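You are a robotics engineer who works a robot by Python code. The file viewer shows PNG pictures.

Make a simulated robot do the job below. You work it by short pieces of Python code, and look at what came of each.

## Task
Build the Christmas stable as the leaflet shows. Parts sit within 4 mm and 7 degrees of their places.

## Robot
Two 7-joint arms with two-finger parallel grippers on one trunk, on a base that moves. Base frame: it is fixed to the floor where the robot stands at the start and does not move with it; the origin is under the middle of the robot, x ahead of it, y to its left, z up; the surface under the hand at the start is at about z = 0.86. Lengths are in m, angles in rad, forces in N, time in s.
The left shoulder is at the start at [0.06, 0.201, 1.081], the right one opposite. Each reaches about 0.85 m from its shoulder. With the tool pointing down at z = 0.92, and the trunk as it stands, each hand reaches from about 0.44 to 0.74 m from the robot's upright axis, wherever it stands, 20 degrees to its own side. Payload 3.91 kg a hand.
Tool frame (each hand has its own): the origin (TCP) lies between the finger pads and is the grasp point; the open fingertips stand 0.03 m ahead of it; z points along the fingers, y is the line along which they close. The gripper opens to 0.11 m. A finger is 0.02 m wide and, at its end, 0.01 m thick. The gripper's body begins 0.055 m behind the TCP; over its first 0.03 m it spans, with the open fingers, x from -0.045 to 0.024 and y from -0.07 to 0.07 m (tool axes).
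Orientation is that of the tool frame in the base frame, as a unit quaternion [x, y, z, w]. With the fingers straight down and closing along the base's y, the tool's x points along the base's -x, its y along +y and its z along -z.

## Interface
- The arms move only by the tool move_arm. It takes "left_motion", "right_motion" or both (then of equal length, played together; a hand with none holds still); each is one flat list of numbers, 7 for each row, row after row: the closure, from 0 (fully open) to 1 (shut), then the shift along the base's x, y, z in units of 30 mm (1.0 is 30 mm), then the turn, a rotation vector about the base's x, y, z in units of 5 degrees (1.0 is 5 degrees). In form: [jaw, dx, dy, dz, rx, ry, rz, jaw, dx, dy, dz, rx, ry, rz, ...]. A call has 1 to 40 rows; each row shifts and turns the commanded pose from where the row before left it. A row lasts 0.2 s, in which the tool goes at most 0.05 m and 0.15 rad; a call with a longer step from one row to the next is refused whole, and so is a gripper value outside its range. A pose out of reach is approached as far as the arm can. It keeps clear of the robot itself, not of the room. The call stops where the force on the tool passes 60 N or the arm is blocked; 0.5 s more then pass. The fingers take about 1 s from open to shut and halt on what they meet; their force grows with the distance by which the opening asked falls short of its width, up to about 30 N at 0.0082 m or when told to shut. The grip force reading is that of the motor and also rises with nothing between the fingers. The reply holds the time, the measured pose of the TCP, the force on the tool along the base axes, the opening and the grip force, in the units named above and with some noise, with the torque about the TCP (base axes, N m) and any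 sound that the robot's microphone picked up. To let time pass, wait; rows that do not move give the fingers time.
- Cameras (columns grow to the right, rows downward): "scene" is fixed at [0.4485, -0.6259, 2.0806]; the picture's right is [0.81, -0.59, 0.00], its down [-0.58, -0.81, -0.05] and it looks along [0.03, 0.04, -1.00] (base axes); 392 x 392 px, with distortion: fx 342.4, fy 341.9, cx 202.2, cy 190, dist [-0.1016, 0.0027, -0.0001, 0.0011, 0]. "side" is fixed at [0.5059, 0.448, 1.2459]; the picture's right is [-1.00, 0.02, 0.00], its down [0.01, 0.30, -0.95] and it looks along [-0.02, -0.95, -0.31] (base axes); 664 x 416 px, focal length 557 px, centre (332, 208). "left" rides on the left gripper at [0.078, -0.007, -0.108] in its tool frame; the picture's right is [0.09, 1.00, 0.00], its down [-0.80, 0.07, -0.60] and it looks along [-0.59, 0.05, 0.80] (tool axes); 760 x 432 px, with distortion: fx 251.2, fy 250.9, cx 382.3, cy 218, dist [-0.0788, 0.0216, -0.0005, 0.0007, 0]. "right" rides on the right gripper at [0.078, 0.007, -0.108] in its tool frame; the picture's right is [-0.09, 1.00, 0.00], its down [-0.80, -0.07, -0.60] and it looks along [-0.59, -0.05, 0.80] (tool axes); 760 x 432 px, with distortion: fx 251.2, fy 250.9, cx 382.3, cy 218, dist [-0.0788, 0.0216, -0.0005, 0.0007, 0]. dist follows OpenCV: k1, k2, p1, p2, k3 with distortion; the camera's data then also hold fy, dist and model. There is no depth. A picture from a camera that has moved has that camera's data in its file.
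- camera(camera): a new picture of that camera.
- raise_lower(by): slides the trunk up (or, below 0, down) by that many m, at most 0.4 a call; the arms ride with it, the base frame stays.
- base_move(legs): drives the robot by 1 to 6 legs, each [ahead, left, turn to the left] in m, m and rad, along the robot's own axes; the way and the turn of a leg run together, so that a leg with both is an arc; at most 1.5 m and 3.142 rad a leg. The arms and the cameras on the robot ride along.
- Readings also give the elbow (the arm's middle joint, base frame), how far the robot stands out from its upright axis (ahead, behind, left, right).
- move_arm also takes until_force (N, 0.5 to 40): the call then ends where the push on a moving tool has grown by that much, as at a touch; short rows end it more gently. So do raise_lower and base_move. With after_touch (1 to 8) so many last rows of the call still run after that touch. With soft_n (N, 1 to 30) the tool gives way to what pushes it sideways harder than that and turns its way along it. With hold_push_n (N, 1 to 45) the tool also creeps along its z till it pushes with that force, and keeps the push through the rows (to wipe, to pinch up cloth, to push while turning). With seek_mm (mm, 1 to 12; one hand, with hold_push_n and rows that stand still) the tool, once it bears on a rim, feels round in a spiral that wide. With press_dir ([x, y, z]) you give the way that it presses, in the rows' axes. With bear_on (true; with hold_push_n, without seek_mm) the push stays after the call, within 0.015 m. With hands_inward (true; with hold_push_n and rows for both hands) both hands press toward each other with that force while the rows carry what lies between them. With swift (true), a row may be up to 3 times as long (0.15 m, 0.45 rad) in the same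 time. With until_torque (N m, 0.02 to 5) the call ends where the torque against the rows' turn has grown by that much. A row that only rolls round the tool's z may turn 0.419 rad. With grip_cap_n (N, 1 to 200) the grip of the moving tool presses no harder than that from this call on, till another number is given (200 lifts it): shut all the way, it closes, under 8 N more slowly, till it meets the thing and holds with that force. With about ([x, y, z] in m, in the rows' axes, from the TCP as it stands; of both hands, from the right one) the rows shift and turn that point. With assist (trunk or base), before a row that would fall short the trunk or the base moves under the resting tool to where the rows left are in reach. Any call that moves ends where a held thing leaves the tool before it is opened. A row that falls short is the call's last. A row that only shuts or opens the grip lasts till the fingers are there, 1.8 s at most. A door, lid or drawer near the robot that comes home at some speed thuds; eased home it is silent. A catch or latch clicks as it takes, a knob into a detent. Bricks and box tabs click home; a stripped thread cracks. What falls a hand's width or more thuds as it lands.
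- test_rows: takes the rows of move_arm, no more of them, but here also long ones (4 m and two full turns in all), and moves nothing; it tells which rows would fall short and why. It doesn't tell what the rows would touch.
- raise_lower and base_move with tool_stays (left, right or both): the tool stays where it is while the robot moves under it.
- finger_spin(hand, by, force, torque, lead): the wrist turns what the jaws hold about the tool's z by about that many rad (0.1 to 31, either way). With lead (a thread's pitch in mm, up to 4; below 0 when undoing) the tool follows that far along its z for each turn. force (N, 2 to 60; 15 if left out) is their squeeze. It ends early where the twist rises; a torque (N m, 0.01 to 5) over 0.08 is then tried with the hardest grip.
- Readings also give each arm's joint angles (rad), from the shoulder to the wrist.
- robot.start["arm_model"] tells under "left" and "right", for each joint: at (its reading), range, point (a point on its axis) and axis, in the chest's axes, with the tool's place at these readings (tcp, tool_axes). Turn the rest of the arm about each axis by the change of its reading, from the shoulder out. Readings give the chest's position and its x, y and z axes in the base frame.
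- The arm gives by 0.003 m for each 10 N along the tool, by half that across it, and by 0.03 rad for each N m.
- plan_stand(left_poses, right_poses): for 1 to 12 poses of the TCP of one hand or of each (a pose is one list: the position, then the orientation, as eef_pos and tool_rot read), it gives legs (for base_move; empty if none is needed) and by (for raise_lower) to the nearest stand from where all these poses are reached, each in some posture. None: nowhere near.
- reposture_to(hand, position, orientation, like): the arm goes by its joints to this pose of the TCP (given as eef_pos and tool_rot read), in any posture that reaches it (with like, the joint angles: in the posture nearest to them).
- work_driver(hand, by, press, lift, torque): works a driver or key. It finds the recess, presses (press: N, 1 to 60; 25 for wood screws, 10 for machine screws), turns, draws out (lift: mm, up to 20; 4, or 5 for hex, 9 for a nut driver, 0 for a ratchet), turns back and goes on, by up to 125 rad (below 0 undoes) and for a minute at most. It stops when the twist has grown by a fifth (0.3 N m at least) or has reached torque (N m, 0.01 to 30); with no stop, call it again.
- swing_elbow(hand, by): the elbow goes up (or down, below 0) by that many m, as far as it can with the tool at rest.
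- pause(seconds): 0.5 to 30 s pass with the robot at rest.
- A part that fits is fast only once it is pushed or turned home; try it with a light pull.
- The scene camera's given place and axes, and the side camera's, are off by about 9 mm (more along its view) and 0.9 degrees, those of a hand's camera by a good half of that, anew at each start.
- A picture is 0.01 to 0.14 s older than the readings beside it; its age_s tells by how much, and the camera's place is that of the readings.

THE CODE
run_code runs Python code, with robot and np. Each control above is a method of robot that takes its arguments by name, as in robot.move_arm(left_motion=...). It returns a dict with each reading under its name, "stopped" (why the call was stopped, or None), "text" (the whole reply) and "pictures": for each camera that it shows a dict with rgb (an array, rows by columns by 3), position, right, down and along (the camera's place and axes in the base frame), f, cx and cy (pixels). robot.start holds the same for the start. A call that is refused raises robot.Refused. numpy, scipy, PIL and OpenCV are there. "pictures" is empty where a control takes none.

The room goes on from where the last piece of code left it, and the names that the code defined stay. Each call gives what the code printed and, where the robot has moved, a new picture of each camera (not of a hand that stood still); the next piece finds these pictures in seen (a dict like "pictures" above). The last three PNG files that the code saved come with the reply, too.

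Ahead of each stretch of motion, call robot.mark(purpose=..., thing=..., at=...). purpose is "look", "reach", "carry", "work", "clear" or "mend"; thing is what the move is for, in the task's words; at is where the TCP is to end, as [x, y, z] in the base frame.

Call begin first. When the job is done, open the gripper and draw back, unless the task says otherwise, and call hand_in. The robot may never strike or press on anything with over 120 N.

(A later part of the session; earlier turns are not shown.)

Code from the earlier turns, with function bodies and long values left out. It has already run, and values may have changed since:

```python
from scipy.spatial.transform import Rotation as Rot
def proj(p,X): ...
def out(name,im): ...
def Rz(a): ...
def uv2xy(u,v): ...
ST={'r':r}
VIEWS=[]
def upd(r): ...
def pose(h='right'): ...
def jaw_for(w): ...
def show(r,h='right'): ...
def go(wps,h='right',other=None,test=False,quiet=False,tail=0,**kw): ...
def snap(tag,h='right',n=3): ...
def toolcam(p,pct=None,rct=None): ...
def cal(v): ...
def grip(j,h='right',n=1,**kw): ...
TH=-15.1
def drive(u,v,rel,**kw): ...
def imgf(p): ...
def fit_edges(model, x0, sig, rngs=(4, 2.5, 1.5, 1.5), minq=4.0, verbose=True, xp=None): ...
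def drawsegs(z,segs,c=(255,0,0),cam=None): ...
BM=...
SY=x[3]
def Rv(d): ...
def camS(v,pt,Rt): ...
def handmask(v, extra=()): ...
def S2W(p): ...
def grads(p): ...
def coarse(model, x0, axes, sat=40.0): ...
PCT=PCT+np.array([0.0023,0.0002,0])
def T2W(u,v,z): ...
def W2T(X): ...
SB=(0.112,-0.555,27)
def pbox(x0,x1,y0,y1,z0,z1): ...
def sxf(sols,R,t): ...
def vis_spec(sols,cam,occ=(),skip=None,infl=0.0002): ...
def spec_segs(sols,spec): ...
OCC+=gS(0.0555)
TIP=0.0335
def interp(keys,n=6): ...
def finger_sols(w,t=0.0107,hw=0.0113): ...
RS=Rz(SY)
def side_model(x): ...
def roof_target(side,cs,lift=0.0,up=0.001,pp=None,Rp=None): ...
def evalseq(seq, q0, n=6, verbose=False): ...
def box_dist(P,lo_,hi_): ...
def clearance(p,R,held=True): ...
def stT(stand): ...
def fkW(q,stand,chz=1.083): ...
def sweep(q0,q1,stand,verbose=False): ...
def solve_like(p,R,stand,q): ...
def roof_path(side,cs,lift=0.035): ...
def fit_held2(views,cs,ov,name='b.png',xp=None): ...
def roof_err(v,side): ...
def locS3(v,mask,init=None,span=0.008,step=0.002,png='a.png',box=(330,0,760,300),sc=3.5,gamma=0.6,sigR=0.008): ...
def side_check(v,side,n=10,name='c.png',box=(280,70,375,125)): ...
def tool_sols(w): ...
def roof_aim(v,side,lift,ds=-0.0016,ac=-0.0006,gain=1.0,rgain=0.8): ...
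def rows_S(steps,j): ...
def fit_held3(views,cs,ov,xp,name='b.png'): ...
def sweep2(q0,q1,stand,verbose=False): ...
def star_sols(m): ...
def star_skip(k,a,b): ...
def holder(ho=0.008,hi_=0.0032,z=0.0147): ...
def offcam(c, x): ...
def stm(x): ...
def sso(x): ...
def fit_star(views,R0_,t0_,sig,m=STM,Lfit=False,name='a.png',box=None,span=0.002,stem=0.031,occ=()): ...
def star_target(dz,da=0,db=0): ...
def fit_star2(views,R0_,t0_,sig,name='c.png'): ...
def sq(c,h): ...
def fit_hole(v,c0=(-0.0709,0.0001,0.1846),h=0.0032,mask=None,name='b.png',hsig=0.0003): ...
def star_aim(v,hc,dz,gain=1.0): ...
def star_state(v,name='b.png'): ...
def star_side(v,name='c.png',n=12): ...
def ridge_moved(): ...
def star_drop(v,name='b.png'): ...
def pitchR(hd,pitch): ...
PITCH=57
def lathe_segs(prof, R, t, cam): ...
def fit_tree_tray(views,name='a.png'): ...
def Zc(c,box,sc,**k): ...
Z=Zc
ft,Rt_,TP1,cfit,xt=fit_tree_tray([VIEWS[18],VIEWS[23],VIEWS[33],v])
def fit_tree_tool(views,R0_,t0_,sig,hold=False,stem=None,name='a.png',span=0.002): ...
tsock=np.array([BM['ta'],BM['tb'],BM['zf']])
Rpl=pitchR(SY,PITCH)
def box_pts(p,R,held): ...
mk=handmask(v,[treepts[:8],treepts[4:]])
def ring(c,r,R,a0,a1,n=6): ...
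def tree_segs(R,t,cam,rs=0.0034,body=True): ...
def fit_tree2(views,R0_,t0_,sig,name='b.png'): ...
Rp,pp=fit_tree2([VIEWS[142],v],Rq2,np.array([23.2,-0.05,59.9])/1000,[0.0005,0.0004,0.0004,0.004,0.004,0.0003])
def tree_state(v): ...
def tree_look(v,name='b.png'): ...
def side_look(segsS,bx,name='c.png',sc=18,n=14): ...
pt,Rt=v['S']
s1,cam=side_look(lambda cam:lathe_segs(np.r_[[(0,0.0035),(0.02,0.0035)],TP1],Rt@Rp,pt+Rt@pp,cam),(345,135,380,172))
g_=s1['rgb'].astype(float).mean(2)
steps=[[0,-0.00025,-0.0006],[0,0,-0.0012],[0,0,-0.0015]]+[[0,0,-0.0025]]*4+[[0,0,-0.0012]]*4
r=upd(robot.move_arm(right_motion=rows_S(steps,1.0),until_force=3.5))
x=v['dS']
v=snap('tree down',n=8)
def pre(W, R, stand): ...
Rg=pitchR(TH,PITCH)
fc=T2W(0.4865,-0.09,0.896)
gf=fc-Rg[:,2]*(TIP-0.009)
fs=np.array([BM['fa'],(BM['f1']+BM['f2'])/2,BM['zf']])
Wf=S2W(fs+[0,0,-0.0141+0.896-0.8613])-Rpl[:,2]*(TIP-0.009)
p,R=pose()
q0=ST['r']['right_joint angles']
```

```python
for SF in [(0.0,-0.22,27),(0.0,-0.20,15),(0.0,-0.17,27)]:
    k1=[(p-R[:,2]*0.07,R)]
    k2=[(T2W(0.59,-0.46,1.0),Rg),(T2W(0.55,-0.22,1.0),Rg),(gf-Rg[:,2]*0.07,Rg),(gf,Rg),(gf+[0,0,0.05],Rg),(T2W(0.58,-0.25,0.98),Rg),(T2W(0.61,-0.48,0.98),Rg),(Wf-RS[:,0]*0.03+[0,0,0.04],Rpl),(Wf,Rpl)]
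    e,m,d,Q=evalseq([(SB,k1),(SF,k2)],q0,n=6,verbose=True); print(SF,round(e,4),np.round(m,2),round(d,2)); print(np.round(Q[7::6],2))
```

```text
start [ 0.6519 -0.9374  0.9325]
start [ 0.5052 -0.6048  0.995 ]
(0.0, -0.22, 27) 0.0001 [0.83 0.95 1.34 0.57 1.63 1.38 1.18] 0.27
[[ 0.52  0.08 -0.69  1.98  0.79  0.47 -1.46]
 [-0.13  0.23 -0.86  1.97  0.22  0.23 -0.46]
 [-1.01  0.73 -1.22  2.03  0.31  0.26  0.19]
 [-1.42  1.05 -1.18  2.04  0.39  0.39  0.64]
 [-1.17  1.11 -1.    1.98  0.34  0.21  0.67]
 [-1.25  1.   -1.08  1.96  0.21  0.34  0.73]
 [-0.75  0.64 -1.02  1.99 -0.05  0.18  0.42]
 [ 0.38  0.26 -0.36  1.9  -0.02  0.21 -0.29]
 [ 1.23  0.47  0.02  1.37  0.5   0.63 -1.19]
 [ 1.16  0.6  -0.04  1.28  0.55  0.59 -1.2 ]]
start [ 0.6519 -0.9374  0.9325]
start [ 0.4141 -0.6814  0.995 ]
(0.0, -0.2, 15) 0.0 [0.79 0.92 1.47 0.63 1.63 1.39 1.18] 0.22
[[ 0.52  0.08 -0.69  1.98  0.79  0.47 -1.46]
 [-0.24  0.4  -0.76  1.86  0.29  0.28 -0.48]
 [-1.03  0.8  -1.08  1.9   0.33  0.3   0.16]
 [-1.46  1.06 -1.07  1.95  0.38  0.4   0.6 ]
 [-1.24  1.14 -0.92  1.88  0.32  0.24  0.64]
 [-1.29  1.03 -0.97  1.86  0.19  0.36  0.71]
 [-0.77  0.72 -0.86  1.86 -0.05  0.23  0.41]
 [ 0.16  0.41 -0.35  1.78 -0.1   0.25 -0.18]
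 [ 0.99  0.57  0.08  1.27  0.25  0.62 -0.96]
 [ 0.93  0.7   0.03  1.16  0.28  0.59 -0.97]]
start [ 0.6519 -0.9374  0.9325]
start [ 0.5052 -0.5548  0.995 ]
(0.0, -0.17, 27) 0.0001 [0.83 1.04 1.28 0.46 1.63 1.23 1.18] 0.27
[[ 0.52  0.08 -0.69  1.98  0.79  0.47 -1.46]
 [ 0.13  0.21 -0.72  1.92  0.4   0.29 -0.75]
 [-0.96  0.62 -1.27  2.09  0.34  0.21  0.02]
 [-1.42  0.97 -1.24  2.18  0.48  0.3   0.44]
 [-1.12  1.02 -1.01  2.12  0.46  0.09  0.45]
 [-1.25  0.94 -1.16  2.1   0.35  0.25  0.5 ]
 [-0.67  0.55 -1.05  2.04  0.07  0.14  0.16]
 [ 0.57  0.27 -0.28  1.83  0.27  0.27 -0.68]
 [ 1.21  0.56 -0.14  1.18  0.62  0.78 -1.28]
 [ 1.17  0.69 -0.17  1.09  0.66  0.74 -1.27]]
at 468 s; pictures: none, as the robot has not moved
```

```python
SF=(0.0,-0.22,27); PF=61
Rg=pitchR(TH,PF); Rpl=pitchR(SY,PF); gf=fc-Rg[:,2]*(TIP-0.009); Wf=S2W(fs+[0,0,-0.0141+0.896-0.8613])-Rpl[:,2]*(TIP-0.009)
p,R=pose(); pe=p-R[:,2]*0.085
robot.mark(purpose='clear',thing='tree',at=[float(x) for x in pe])
r=grip(jaw_for(0.042))
r=go([(p-R[:,2]*0.04,None,jaw_for(0.05)),(pe,None,jaw_for(0.07))],step=0.025,blend=0)
x=v['dS']; v=snap('tree placed',n=8)
m2=handmask(v); m2[:,620:]=0
locS3(v,m2,init=x,span=0.003,step=0.0015,png=None); locS3(v,m2,init=v['dS'],span=0,png=None)
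cm=camS(v,*v['S']); camp=v['S'][0]+v['S'][1]@PCT
P_=lambda x:(Rv([x[1],x[2],0]),tsock+[0,0,x[0]]+np.array([x[2],-x[1],0])*x[0]/2)
mm=lambda x:[(cm,lathe_segs(TP1,*P_(x),camp),handmask(v))]
x=coarse(mm,[-0.0141,0,0],[(1,np.arange(-0.06,0.061,0.005))])
x,sd=fit_edges(mm,x,[0.002,0.03,0.03],rngs=(2,1.5,1.2),minq=3,xp=[-0.0141,0,0]); print('tree foot %.2f lean'%(x[0]*1000),np.round(np.degrees(x[1:]),2),np.round(sd*[1000,57,57],2))
drawsegs(Z(cm,(320,50,460,250),6,gamma=0.6),mm(x)[0][1],(0,255,255)).save('a.png'); TREEP=P_(x)
s1,cam=side_look(lambda cam:lathe_segs(TP1,*TREEP,cam),(345,108,380,172))
```

```text
right t 468.8 stop None pos [ 0.3882 -1.0766  0.9361] yaw -12.64 tilt [ -7.44 -32.36] F [0.08, 0.07, 0.14] T [-0.03, -0.03, 0.0] w 0.0423 g 0.1
   >> right joints allow a turn about the tool's z of: [4.887, -1.222]
right t 470.6 stop None pos [ 0.3399 -1.0651  1.007 ] yaw -12.65 tilt [ -7.45 -32.39] F [1.0, 0.2, 0.0] T [-0.02, -0.02, -0.02] w 0.0702 g 0.0
   >> right joints allow a turn about the tool's z of: [4.363, -1.571]
view 147 tree placed cam in tool [ 0.0747  0.0062 -0.1067]
coarse [-0.3 -1.1  1.1  4.7 22.1  4.3]
n 662 med 0.19 in 0.91
tool in S [-148.69 -125.16  122.14] corr [-1.5 -0.2  0.4] [ 0.11  0.64 -0.07] sd [0.13 0.11 0.11]
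n 662 med 0.19 in 0.91
tool in S [-148.69 -125.16  122.14] corr [-1.5 -0.2  0.4] [ 0.11  0.64 -0.07] sd [0.13 0.11 0.11]
n 91 med 0.31 in 0.74
tree foot -14.10 lean [-0.  0.] [0.6  0.07 1.13]
n 577 med 0.33 in 0.80
at 471 s; pictures: scene, right, side, a.png, c.png
```

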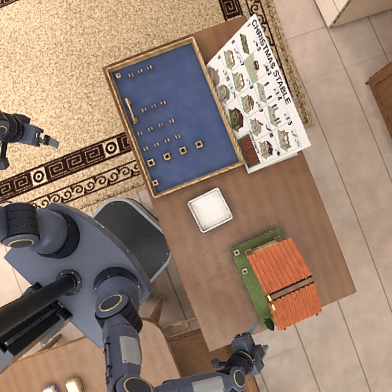

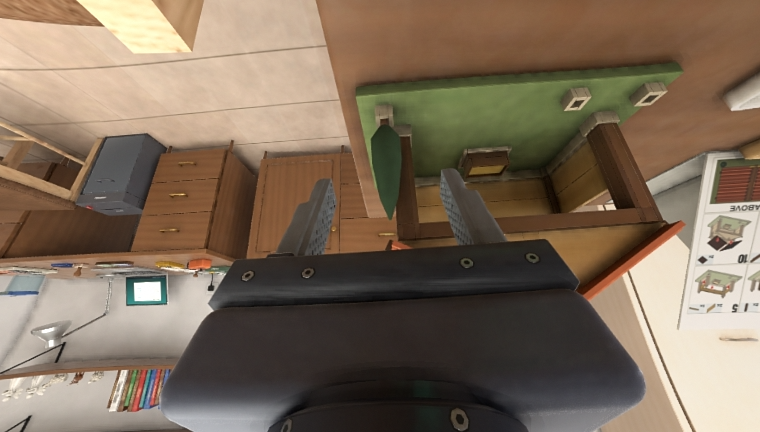

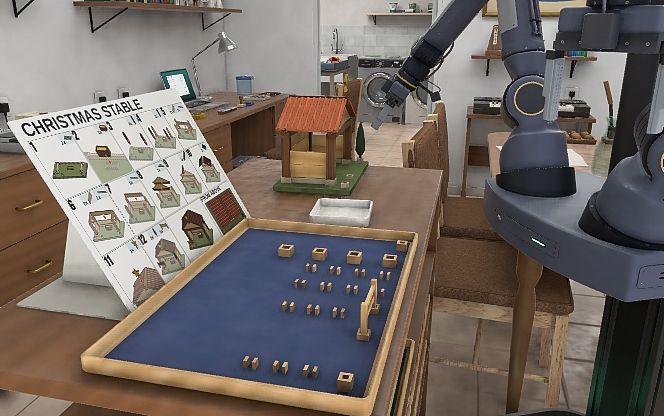

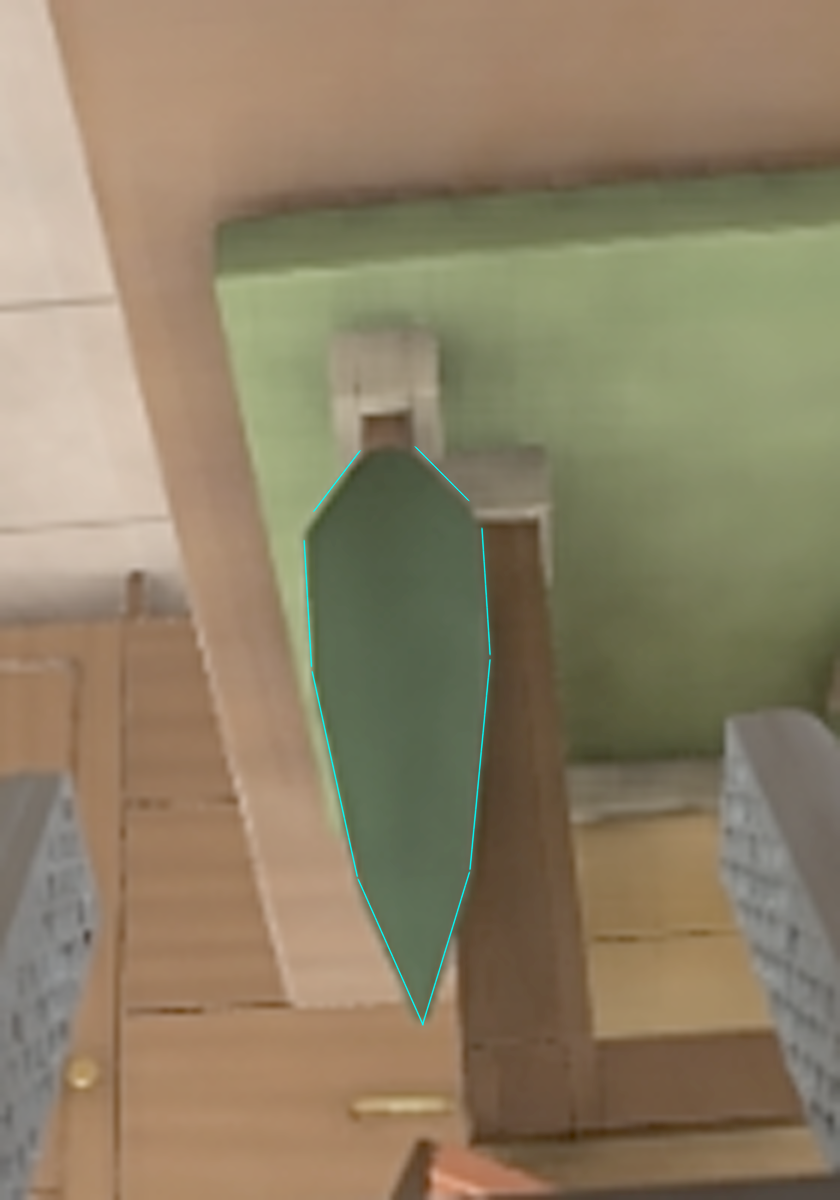

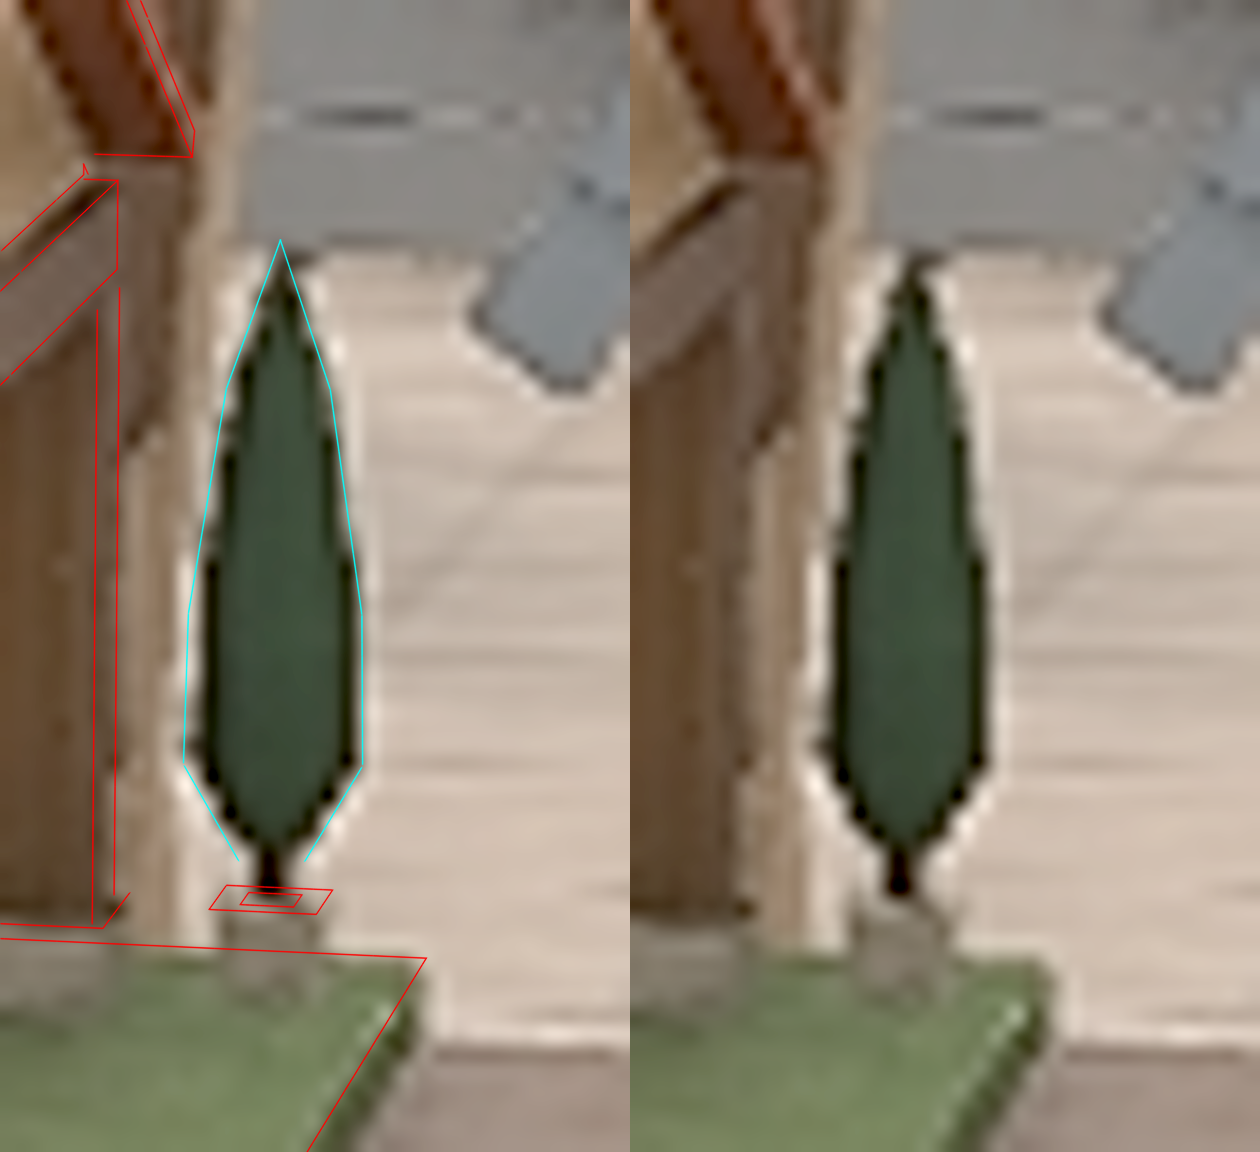

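```python
FM=dict(S=0.035,W=0.0035,H=0.0465,T=0.002,r0=0.018,r1=0.026,r2=0.033,r3=0.041)
FK=list(FM)
def fence_sols(m):
    # origin: midway between the feet; x along the fence, z up
    S=[pbox(s*m['S']-m['W'],s*m['S']+m['W'],-m['W'],m['W'],0,m['H']) for s in(-1,1)]
    for a,b in(('r0','r1'),('r2','r3')): S.append(pbox(-m['S']+m['W'],m['S']-m['W'],-m['T'],m['T'],m[a],m[b]))
    return S
def fence_holders(m): return [pbox(s*m['S']-0.0085,s*m['S']+0.0085,-0.0085,0.0085,0,0.0139) for s in(-1,1)]
idx=[68,70,77,103,104,120,125]
vs=[cal(VIEWS[i]) for i in idx]
for q in vs: imgf(q); grads(q)
f0=T2W(0.486,-0.09,0.8613); Rf0=Rz(TH+90); nk=len(FK)
def fparts(x):
    m={k:FM[k]+x[i] for i,k in enumerate(FK)}; Rr=Rf0@Rz(np.degrees(x[nk+2])); t=f0+Rf0@np.array([x[nk],x[nk+1],0]); return m,Rr,t
def fso(x): m,Rr,t=fparts(x); return sxf(fence_sols(m)+fence_holders(m),Rr,t)
n0=nk+3; x0=np.zeros(n0+6*len(vs)); specs=[vis_spec(fso(x0),q['position']) for q in vs]; ms=[handmask(VIEWS[i]) for i in idx]
mm=lambda x:[(offcam(q,x[n0+6*i:n0+6+6*i]),spec_segs(fso(x),specs[i]),ms[i]) for i,q in enumerate(vs)]
x=x0.copy()
for i in range(len(vs)):
    def mi(y,i=i): return [(offcam(vs[i],y[n0+6*i:n0+6+6*i]),spec_segs(fso(y),specs[i]),ms[i])]
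    ax=[np.r_[np.zeros(n0+6*i),vs[i][k],np.zeros(6*len(vs)-3-6*i)] for k in('right','down')]
    x=coarse(mi,x,[(a,np.arange(-0.0035,0.0036,0.0007)) for a in ax])
x,sd=fit_edges(mm,x,np.r_[0.0001,0.0005,0.002,0.0005,[0.002]*4,0.003,0.003,0.02,np.tile([0.001]*3+[0.003]*3,len(vs))],rngs=(2,1.5,1.2),minq=3,xp=x0)
m,Rf,tf=fparts(x); print({k:round(m[k]*1000,2) for k in m},np.round(W2T(tf),4),np.degrees(x[nk+2]))
ims=[]
for c,sg,_ in mm(x)[:6]:
    u=proj(c,tf+[0,0,0.025]).astype(int); ims.append(drawsegs(Z(c,(u[0]-80,u[1]-65,u[0]+80,u[1]+65),3.6,gamma=0.8),sg,(255,0,0)).im)
out('a.png',np.vstack([np.hstack(ims[:3]),np.hstack(ims[3:])])); FM1=m
```

```text
n 2532 med 0.17 in 0.94
{'S': np.float64(35.08), 'W': np.float64(3.7), 'H': np.float64(46.73), 'T': np.float64(1.93), 'r0': np.float64(18.91), 'r1': np.float64(26.95), 'r2': np.float64(34.25), 'r3': np.float64(41.96)} [ 0.4858 -0.0898  0.8613] 0.11497853111444321
at 471 s; pictures: a.png
```

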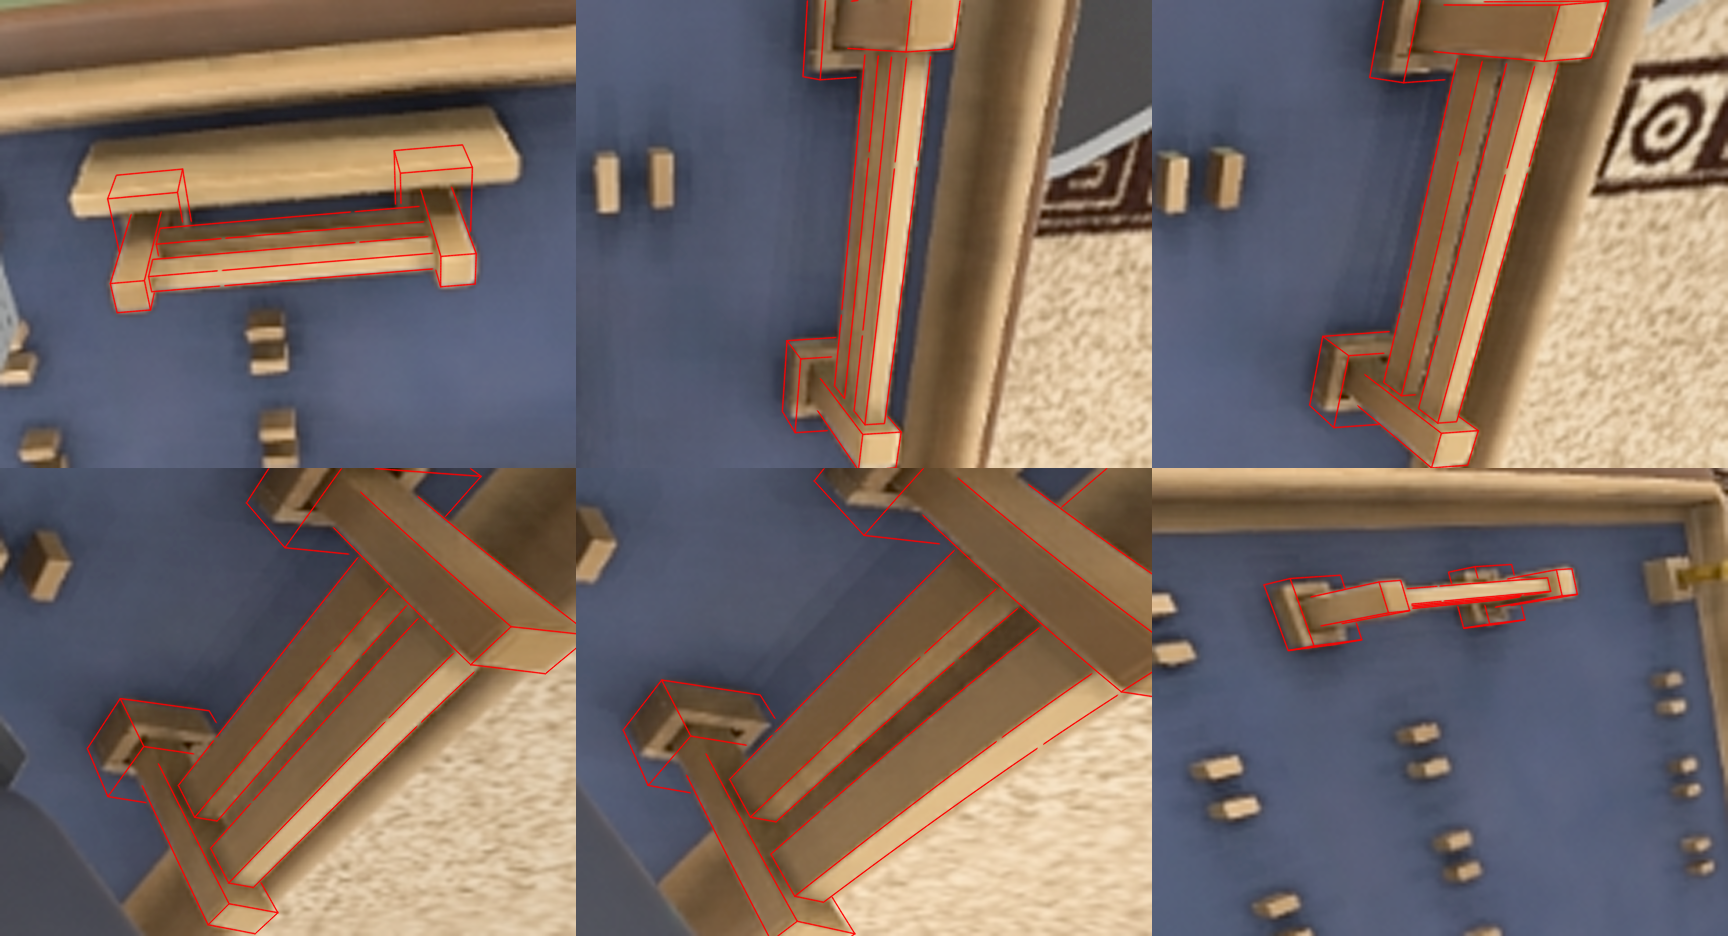

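```python
FM1.update(S=0.035,W=0.0036,H=0.047,T=0.002,r0=0.019,r1=0.027,r2=0.034,r3=0.042)
def fence_holders(m): return [pbox(s*m['S']-0.0085,s*m['S']+0.0085,-0.0085,0.0085,0,0.008) for s in(-1,1)]
fc=tf+[0,0,0.0345]; gf=fc-Rg[:,2]*(TIP-0.009)
robot.mark(purpose='reach',thing='fence',at=[float(x) for x in gf])
r=drive(*SF)
w=[(T2W(0.585,-0.45,1.005),Rg,jaw_for(0.09)),(T2W(0.53,-0.20,1.005),Rg,jaw_for(0.096)),(gf-Rg[:,2]*0.075,Rg,None),(gf-Rg[:,2]*0.035,Rg,None)]
t=go(w,test=True,blend=0.06); print(W2T(pose()[0]),np.round(ST['r']['right_joint angles'],2))
```

```text
right t 473.5 stop None pos [ 0.3256 -0.7047  1.0056] yaw -12.40 tilt [ -7.39 -32.53] F [0.8, 0.1, 0.4] T [-0.01, -0.03, 0.01] w 0.0702 g 0.0
base [-0.0547, -0.2069, 0.217] uv [ 0.0011 -0.214 ] rel 27.5 chest [-0.0605, -0.2171, 1.0857] 12.33366485446613 [0.335, 0.289, 0.405, 0.62]
17 rows: every row is in reach
[ 0.4979 -0.5955  1.0056] [ 0.43  0.01 -0.74  2.04  0.67  0.42 -1.36]
at 473 s; pictures: scene, right, left, side
```

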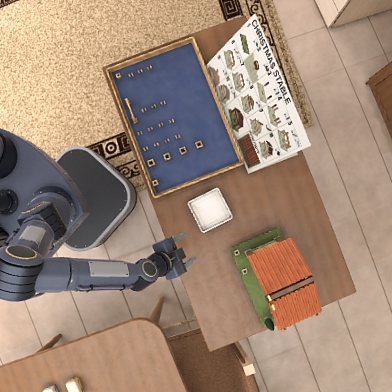

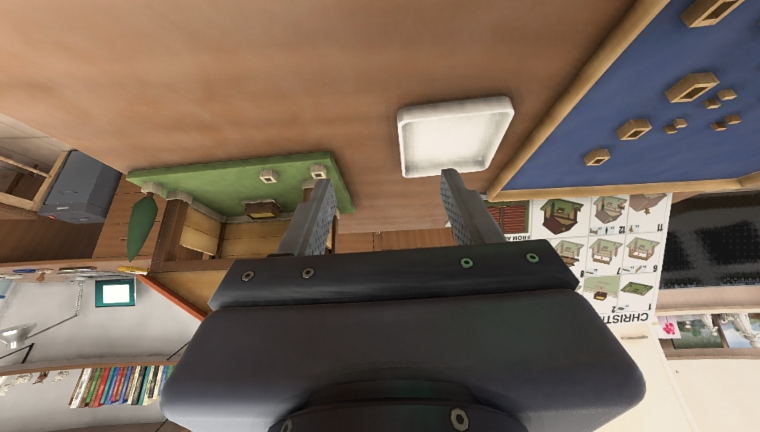

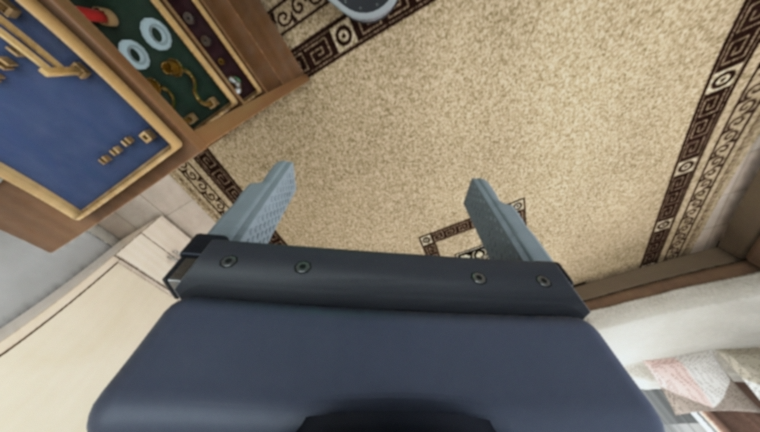

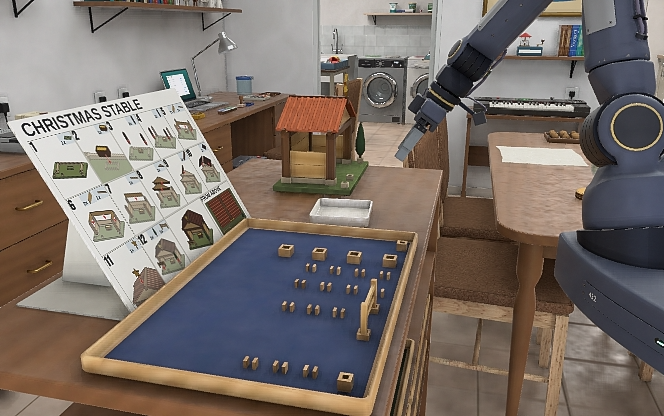

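```python
w2=w+[(gf,Rg,None),(gf+[0,0,0.05],Rg,None),(T2W(0.57,-0.25,0.98),Rg,None),(T2W(0.61,-0.48,0.98),Rg,None),(Wf-RS[:,0]*0.03+[0,0,0.04],Rpl,None),(Wf,Rpl,None)]
t=go(w2,test=True,blend=0.03,step=0.048)
assert 'every row' in t['text']
r=go(w,blend=0.06,step=0.04); print(np.round(r['right_joint angles'],2))
v=snap('above fence',n=6)
def fit_fence(views,R0_,t0_,sig,held=False,name='a.png',span=0.003,box=(285,90,490,245),msk=None):
    for q in views: imgf(q); grads(q)
    P=lambda x:(R0_@Rv(x[3:6]),t0_+R0_@x[:3]); so=lambda x:sxf(fence_sols(FM1),*P(x))
    occ=[] if held else sxf(fence_holders(FM1),R0_,t0_)
    sp=vis_spec(so(np.zeros(6)),PCT,occ=occ+finger_sols(views[0]['w']))
    m_=handmask(views[0]) if msk is None else msk
    mm=lambda x:[(toolcam(q),spec_segs(so(x),sp),m_) for q in views]; x=np.zeros(6)
    if span: g=np.arange(-span,span+1e-6,0.001); x=coarse(mm,x,[(0,g),(1,g),(2,g)])
    x,sd=fit_edges(mm,x,sig,rngs=(2,1.5,1.2),minq=3,xp=np.zeros(6)); R,t=P(x)
    print('corr',np.round(x[:3]*1000,2),np.round(np.degrees(x[3:]),2),'sd',np.round(sd[:3]*1000,2),np.round(np.degrees(sd[3:]),2)); print(' foot',np.round(t*1000,2),'grip pt',np.round((t+R[:,2]*0.0345)*1000,2),'axis',np.round(np.degrees(R[[0,2],0]),2))
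    drawsegs(Z(mm(x)[-1][0],box,6.5,gamma=0.8),mm(x)[-1][1],(255,0,0)).save(name); return R,t
c=cal(v)
Rq,tq=fit_fence([v],c['R'].T@Rf,c['R'].T@(tf-c['tcp']),[0.003,0.003,0.003,0.005,0.006,0.01],span=0.004)
```

```text
31 rows: every row is in reach
right t 478.1 stop None pos [ 0.4181 -0.2033  0.9503] yaw -14.78 tilt [ -7.6  -27.98] F [0.0, -0.5, 0.2] T [0.0, 0.02, 0.03] w 0.0954 g 0.0
   >> right joints allow a turn about the tool's z of: [2.967, -4.887]
[-1.14  0.94 -0.91  1.96 -0.1   0.35  1.03]
view 148 above fence cam in tool [ 0.0774  0.0059 -0.1073]
n 345 med 0.23 in 0.94
corr [ 1.24 -1.79  1.11] [-0.52  0.12  0.2 ] sd [0.1  0.24 0.17] [0.22 0.19 0.29]
 foot [16.09 -0.21 91.54] grip pt [-0.4  -0.29 61.24] axis [ 0.08 -0.2 ]
at 478 s; pictures: scene, right, side, a.png
```

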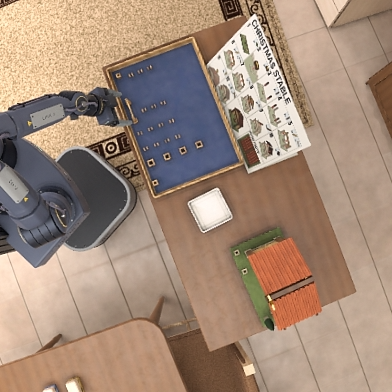

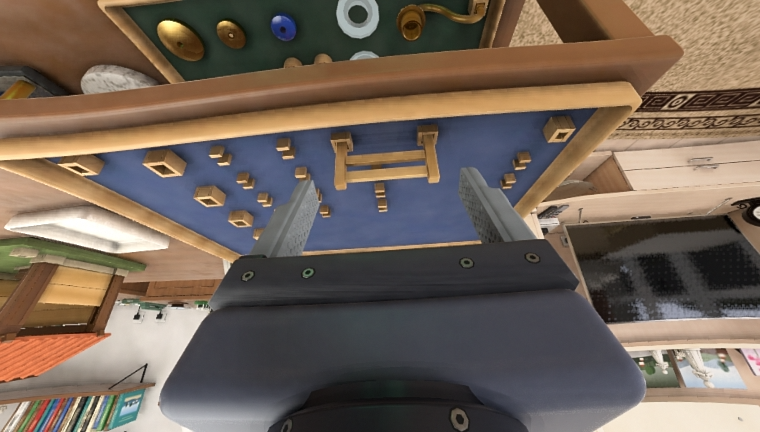

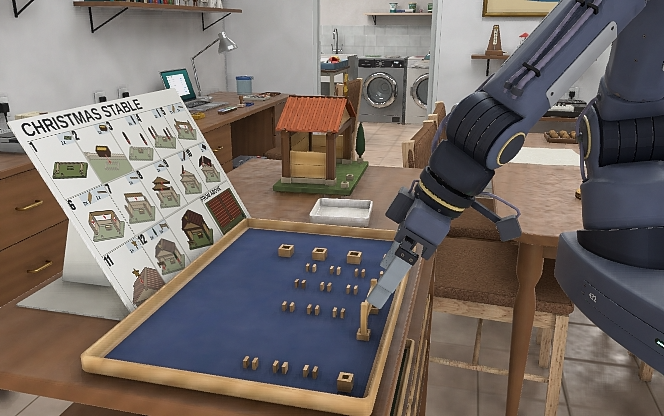

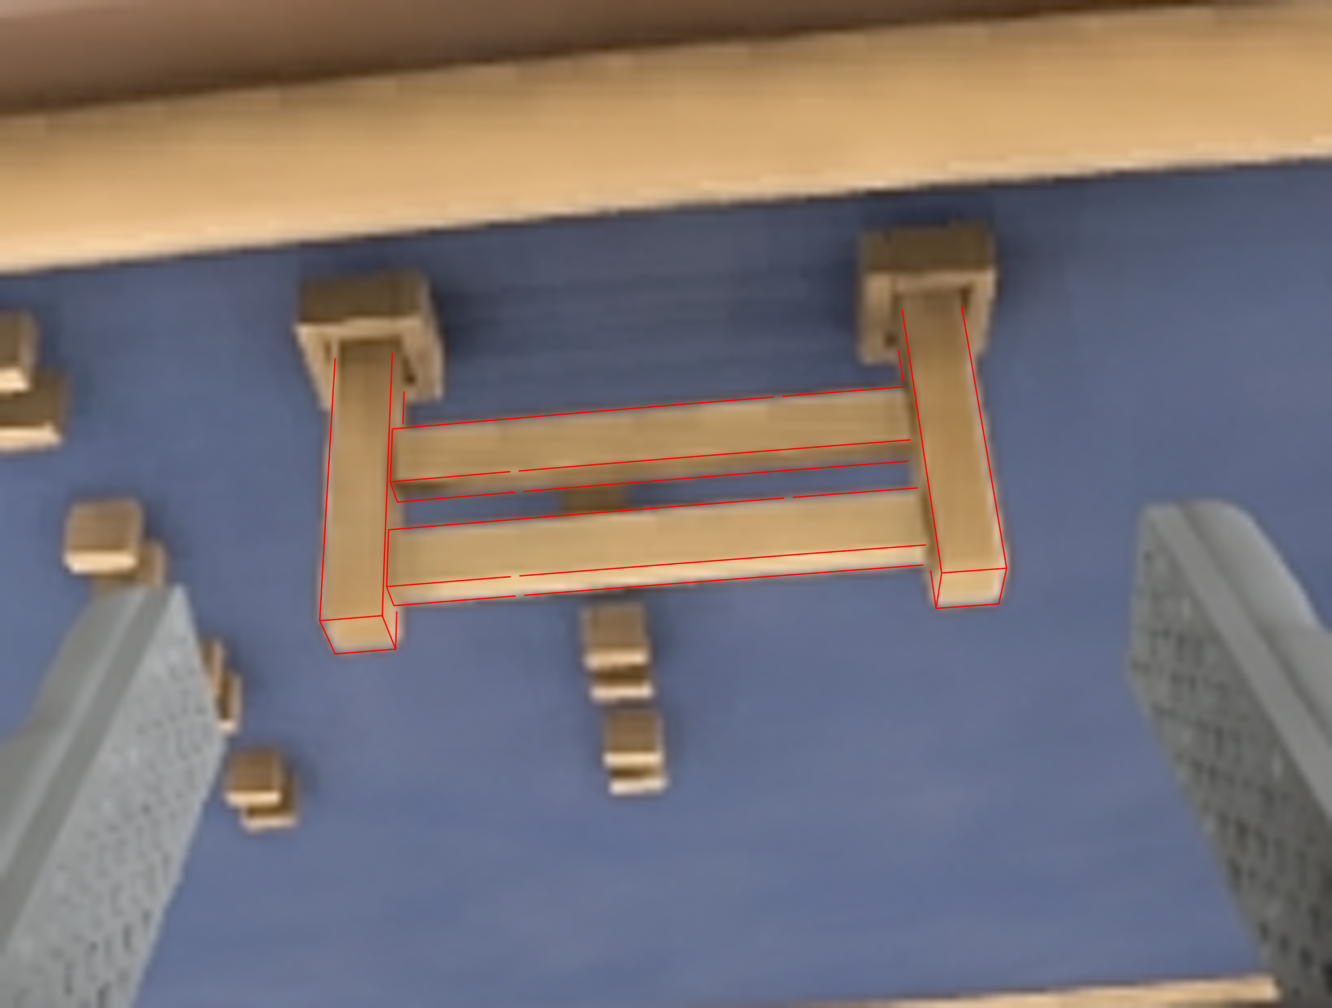

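```python
p,R=pose(); gp=tq+Rq[:,2]*0.0345; d=gp-np.array([0,0,0.0245])
r=go([(p+R@d,None,jaw_for(0.088))],step=0.012,tail=1)
v=snap('at fence',n=6)
Rq2,tq2=fit_fence([v],Rq,tq-d,[0.0015]*3+[0.003,0.005,0.006],span=0.002)
```

```text
right t 479.6 stop None pos [ 0.4364 -0.2096  0.9173] yaw -14.94 tilt [ -7.52 -27.98] F [0.6, -0.3, -0.3] T [-0.01, 0.0, 0.04] w 0.0881 g 0.0
   >> right joints allow a turn about the tool's z of: [3.142, -4.887]
view 149 at fence cam in tool [ 0.0775  0.0059 -0.1083]
n 407 med 0.24 in 0.91
corr [-0.04 -0.11  0.07] [-0.06  0.24  0.05] sd [0.06 0.16 0.1 ] [0.15 0.13 0.22]
 foot [16.37  0.04 54.79] grip pt [-0.09  0.1  24.47] axis [ 0.24 -0.02]
at 480 s; pictures: scene, right, side, a.png
```

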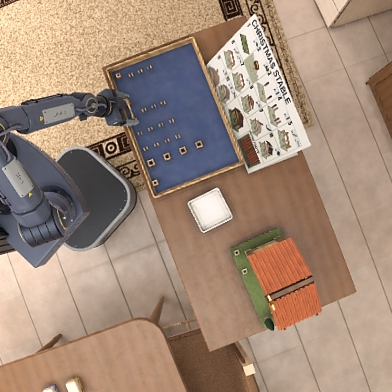

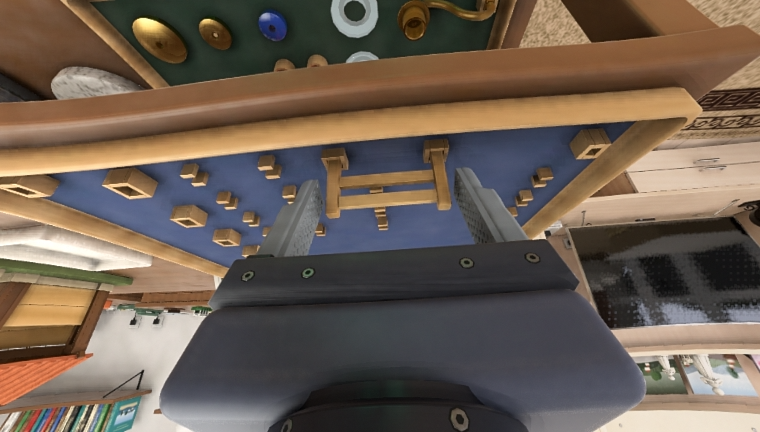

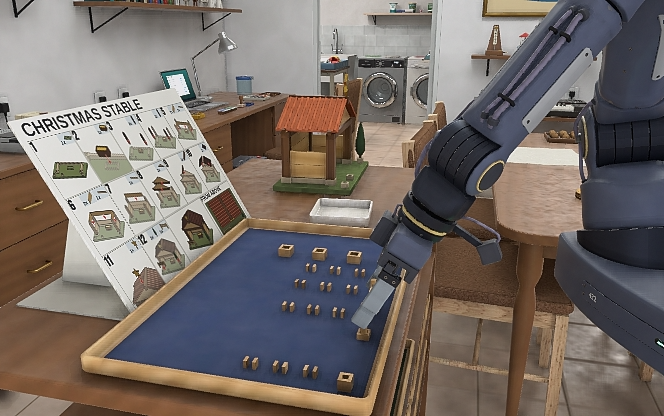

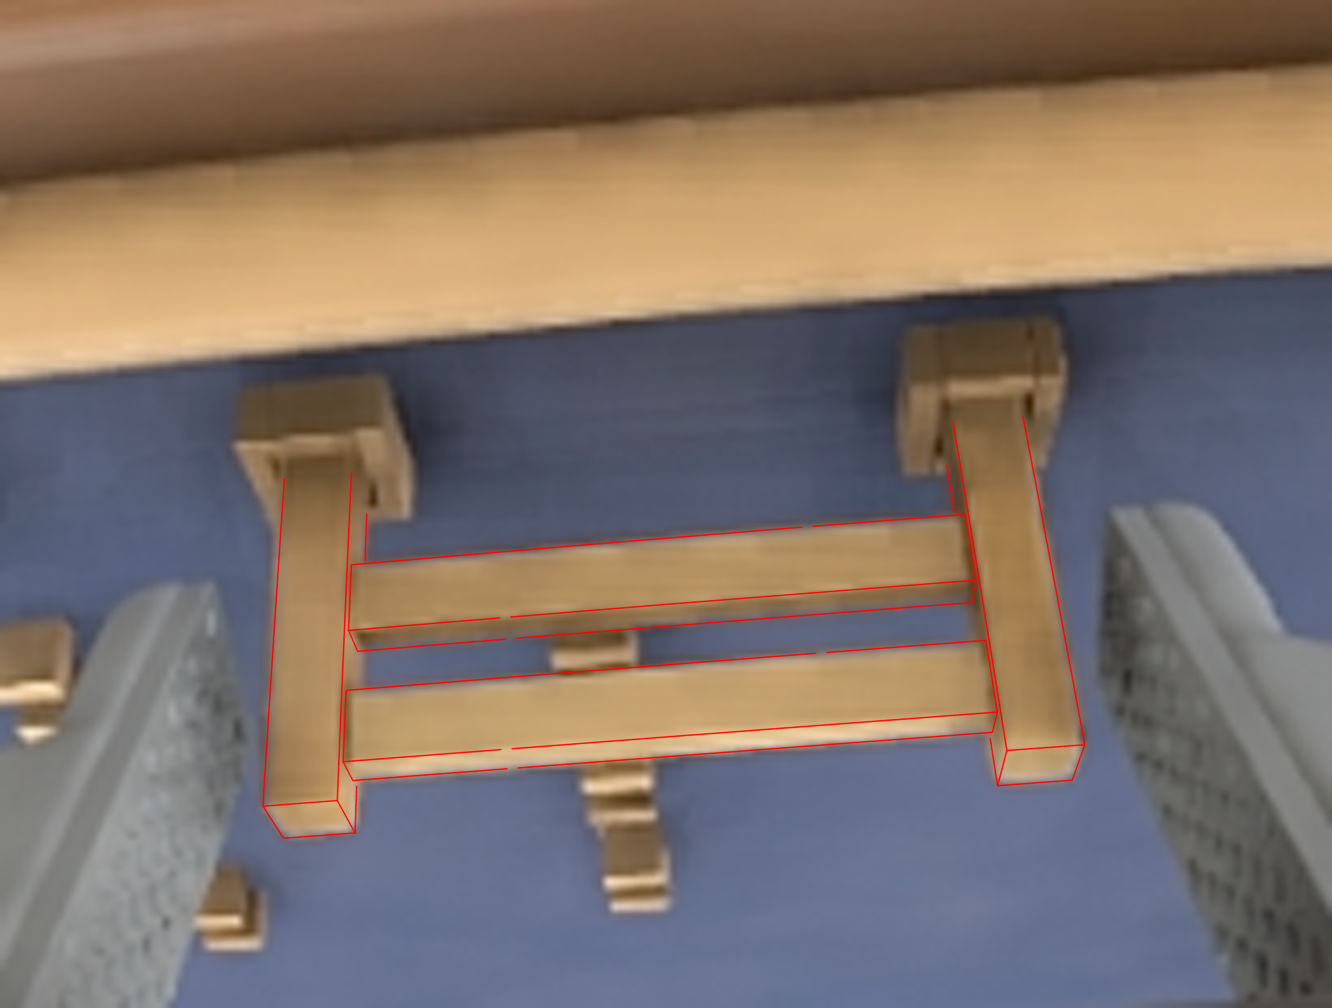

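```python
r=grip(1.0,grip_cap_n=20)
assert 0.073<r['right_gripper_width']<0.079
p,R=pose()
robot.mark(purpose='carry',thing='fence',at=[float(x) for x in Wf])
r=go([(p+[0,0,0.04],None,None)],step=0.014,until_force=6)
v=snap('fence lifted',n=8)
Rp,pp=fit_fence([v],Rq2,tq2,[0.001]*3+[0.006,0.004,0.005],held=True,span=0.001,box=(300,125,470,230))
```

```text
right t 480.6 stop None pos [ 0.4364 -0.2094  0.9188] yaw -14.94 tilt [ -7.52 -27.98] F [0.25, 0.2, 0.42] T [0.07, -0.09, -0.01] w 0.0772 g 17.2
   >> right joints allow a turn about the tool's z of: [3.142, -4.887]
right t 482.8 stop None pos [ 0.4365 -0.2097  0.9576] yaw -14.81 tilt [ -7.49 -27.99] F [-1.0, -0.1, -0.7] T [-0.01, 0.02, -0.01] w 0.0772 g 17.0
   >> right joints allow a turn about the tool's z of: [3.142, -4.887]
view 150 fence lifted cam in tool [ 0.0762  0.0063 -0.1083]
n 392 med 0.26 in 0.86
corr [ 0.05 -0.07 -0.75] [ 0.53 -0.01  0.16] sd [0.06 0.19 0.12] [0.25 0.11 0.19]
 foot [16.66  0.08 55.48] grip pt [-0.08  0.14 25.31] axis [ 0.37 -0.1 ]
at 483 s; pictures: scene, right, side, a.png
```

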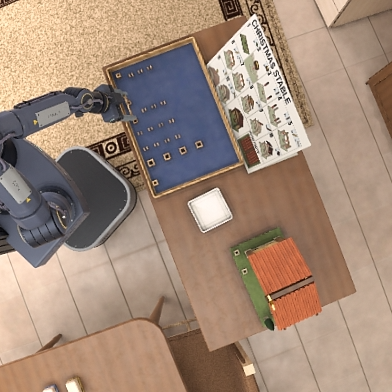

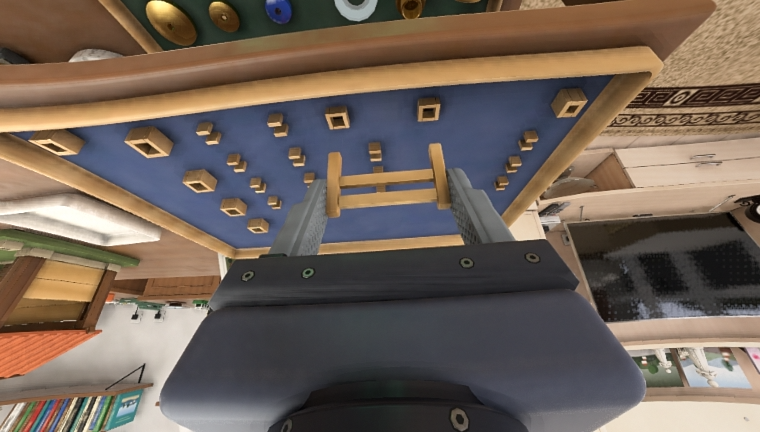

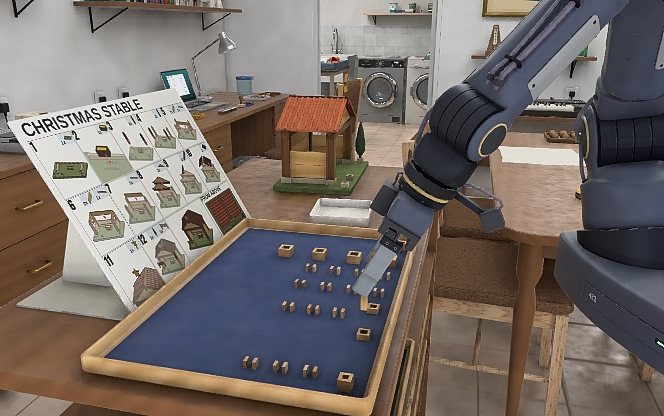

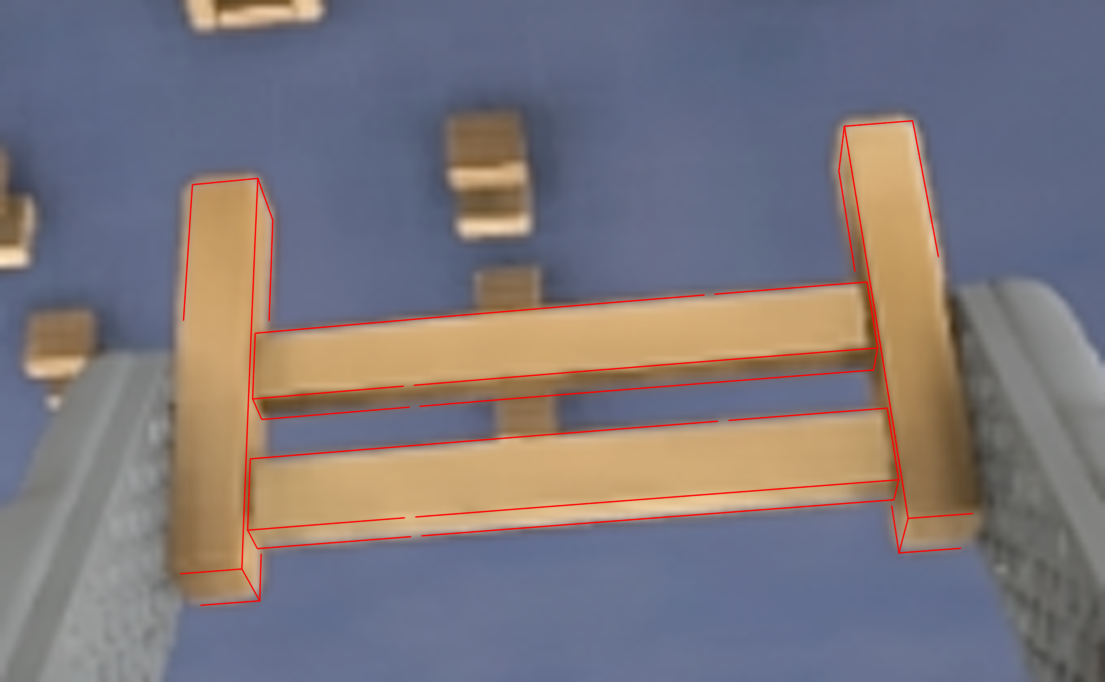

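```python
tRf=Rz(90); Rn=RS@tRf@Rp.T
Wh=S2W(fs+[-0.002,0,0.012])-Rn@pp
p,R=pose()
w=[(T2W(0.565,-0.24,0.985),R,None),(T2W(0.61,-0.48,0.985),Rn,None),(Wh-RS[:,0]*0.022+[0,0,0.018],Rn,None),(Wh,Rn,None)]
t=go(w,test=True,blend=0.05); assert 'every row' in t['text']
JW=0.077; held=[pp+Rp@np.array([s*0.0386,0,h]) for s in(-1,1) for h in (0,0.047)]
mx=[box_pts(pi,Ri,held) for pi,Ri in interp([(p,R)]+[(x[0],x[1]) for x in w],6)]
print([round(float(m[np.abs(m[:,1])<0.16,0].max()),3) if (np.abs(m[:,1])<0.16).any() else None for m in mx])
r=go(w,blend=0.05,step=0.04); print(np.round(r['right_joint angles'],2))
v=snap('fence high',n=8)
fpts=[np.vstack([s[0] for s in sxf([q],Rp,pp)]) for q in fence_sols(FM1)]
mk=handmask(v,fpts); mk[:,640:]=0; mk[:,:120]=0
OCC.extend(sxf([pbox(-0.014,0.014,-0.014,0.014,0.02,0.117)],*TREEP))
locS3(v,mk,span=0.006,box=(100,60,530,300),sc=3.5); locS3(v,mk,init=v['dS'],span=0,box=(100,60,530,300),sc=3.5)
def fence_state(v):
    pt,Rt=v['S']; F=pt+Rt@pp; R=Rt@Rp
    print('feet - sockets: right',np.round((F-R[:,0]*0.035-fs+[0,0.035,0])*1000,2),'left',np.round((F+R[:,0]*0.035-fs-[0,0.035,0])*1000,2),'rot',np.round(np.degrees(Rot.from_matrix(R@tRf.T).as_rotvec()),2)); return F,R
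F,Rw=fence_state(v)
```

```text
20 rows: every row is in reach
[None, None, None, None, None, None, None, None, None, None, None, None, None, None, None, -0.116, -0.103, -0.103, -0.103, -0.099, -0.096, -0.092, -0.088, -0.085, -0.081]
right t 487.3 stop None pos [ 0.43   -0.8608  0.9536] yaw -13.80 tilt [ -6.8  -28.23] F [-0.6, 0.2, -0.4] T [0.01, -0.02, 0.03] w 0.0772 g 17.5
   >> right joints allow a turn about the tool's z of: [4.363, -2.793]
[ 1.12  0.55 -0.06  1.25  0.37  0.66 -1.01]
view 151 fence high cam in tool [ 0.0783  0.007  -0.1085]
coarse [-2.7  0.7 -1.3  0.   0.   0. ]
n 552 med 0.19 in 0.94
tool in S [-109.46   94.59   68.49] corr [-2.7 -0.2  0.4] [0.42 0.51 0.12] sd [0.09 0.09 0.13]
n 553 med 0.20 in 0.94
tool in S [-109.48   94.58   68.52] corr [-2.7 -0.2  0.4] [0.43 0.51 0.12] sd [0.09 0.09 0.14]
feet - sockets: right [-4.8  -0.04 12.41] left [-4.39 -0.04 12.85] rot [ 0.36  0.47 -0.33]
at 487 s; pictures: scene, right, side, a.png
```

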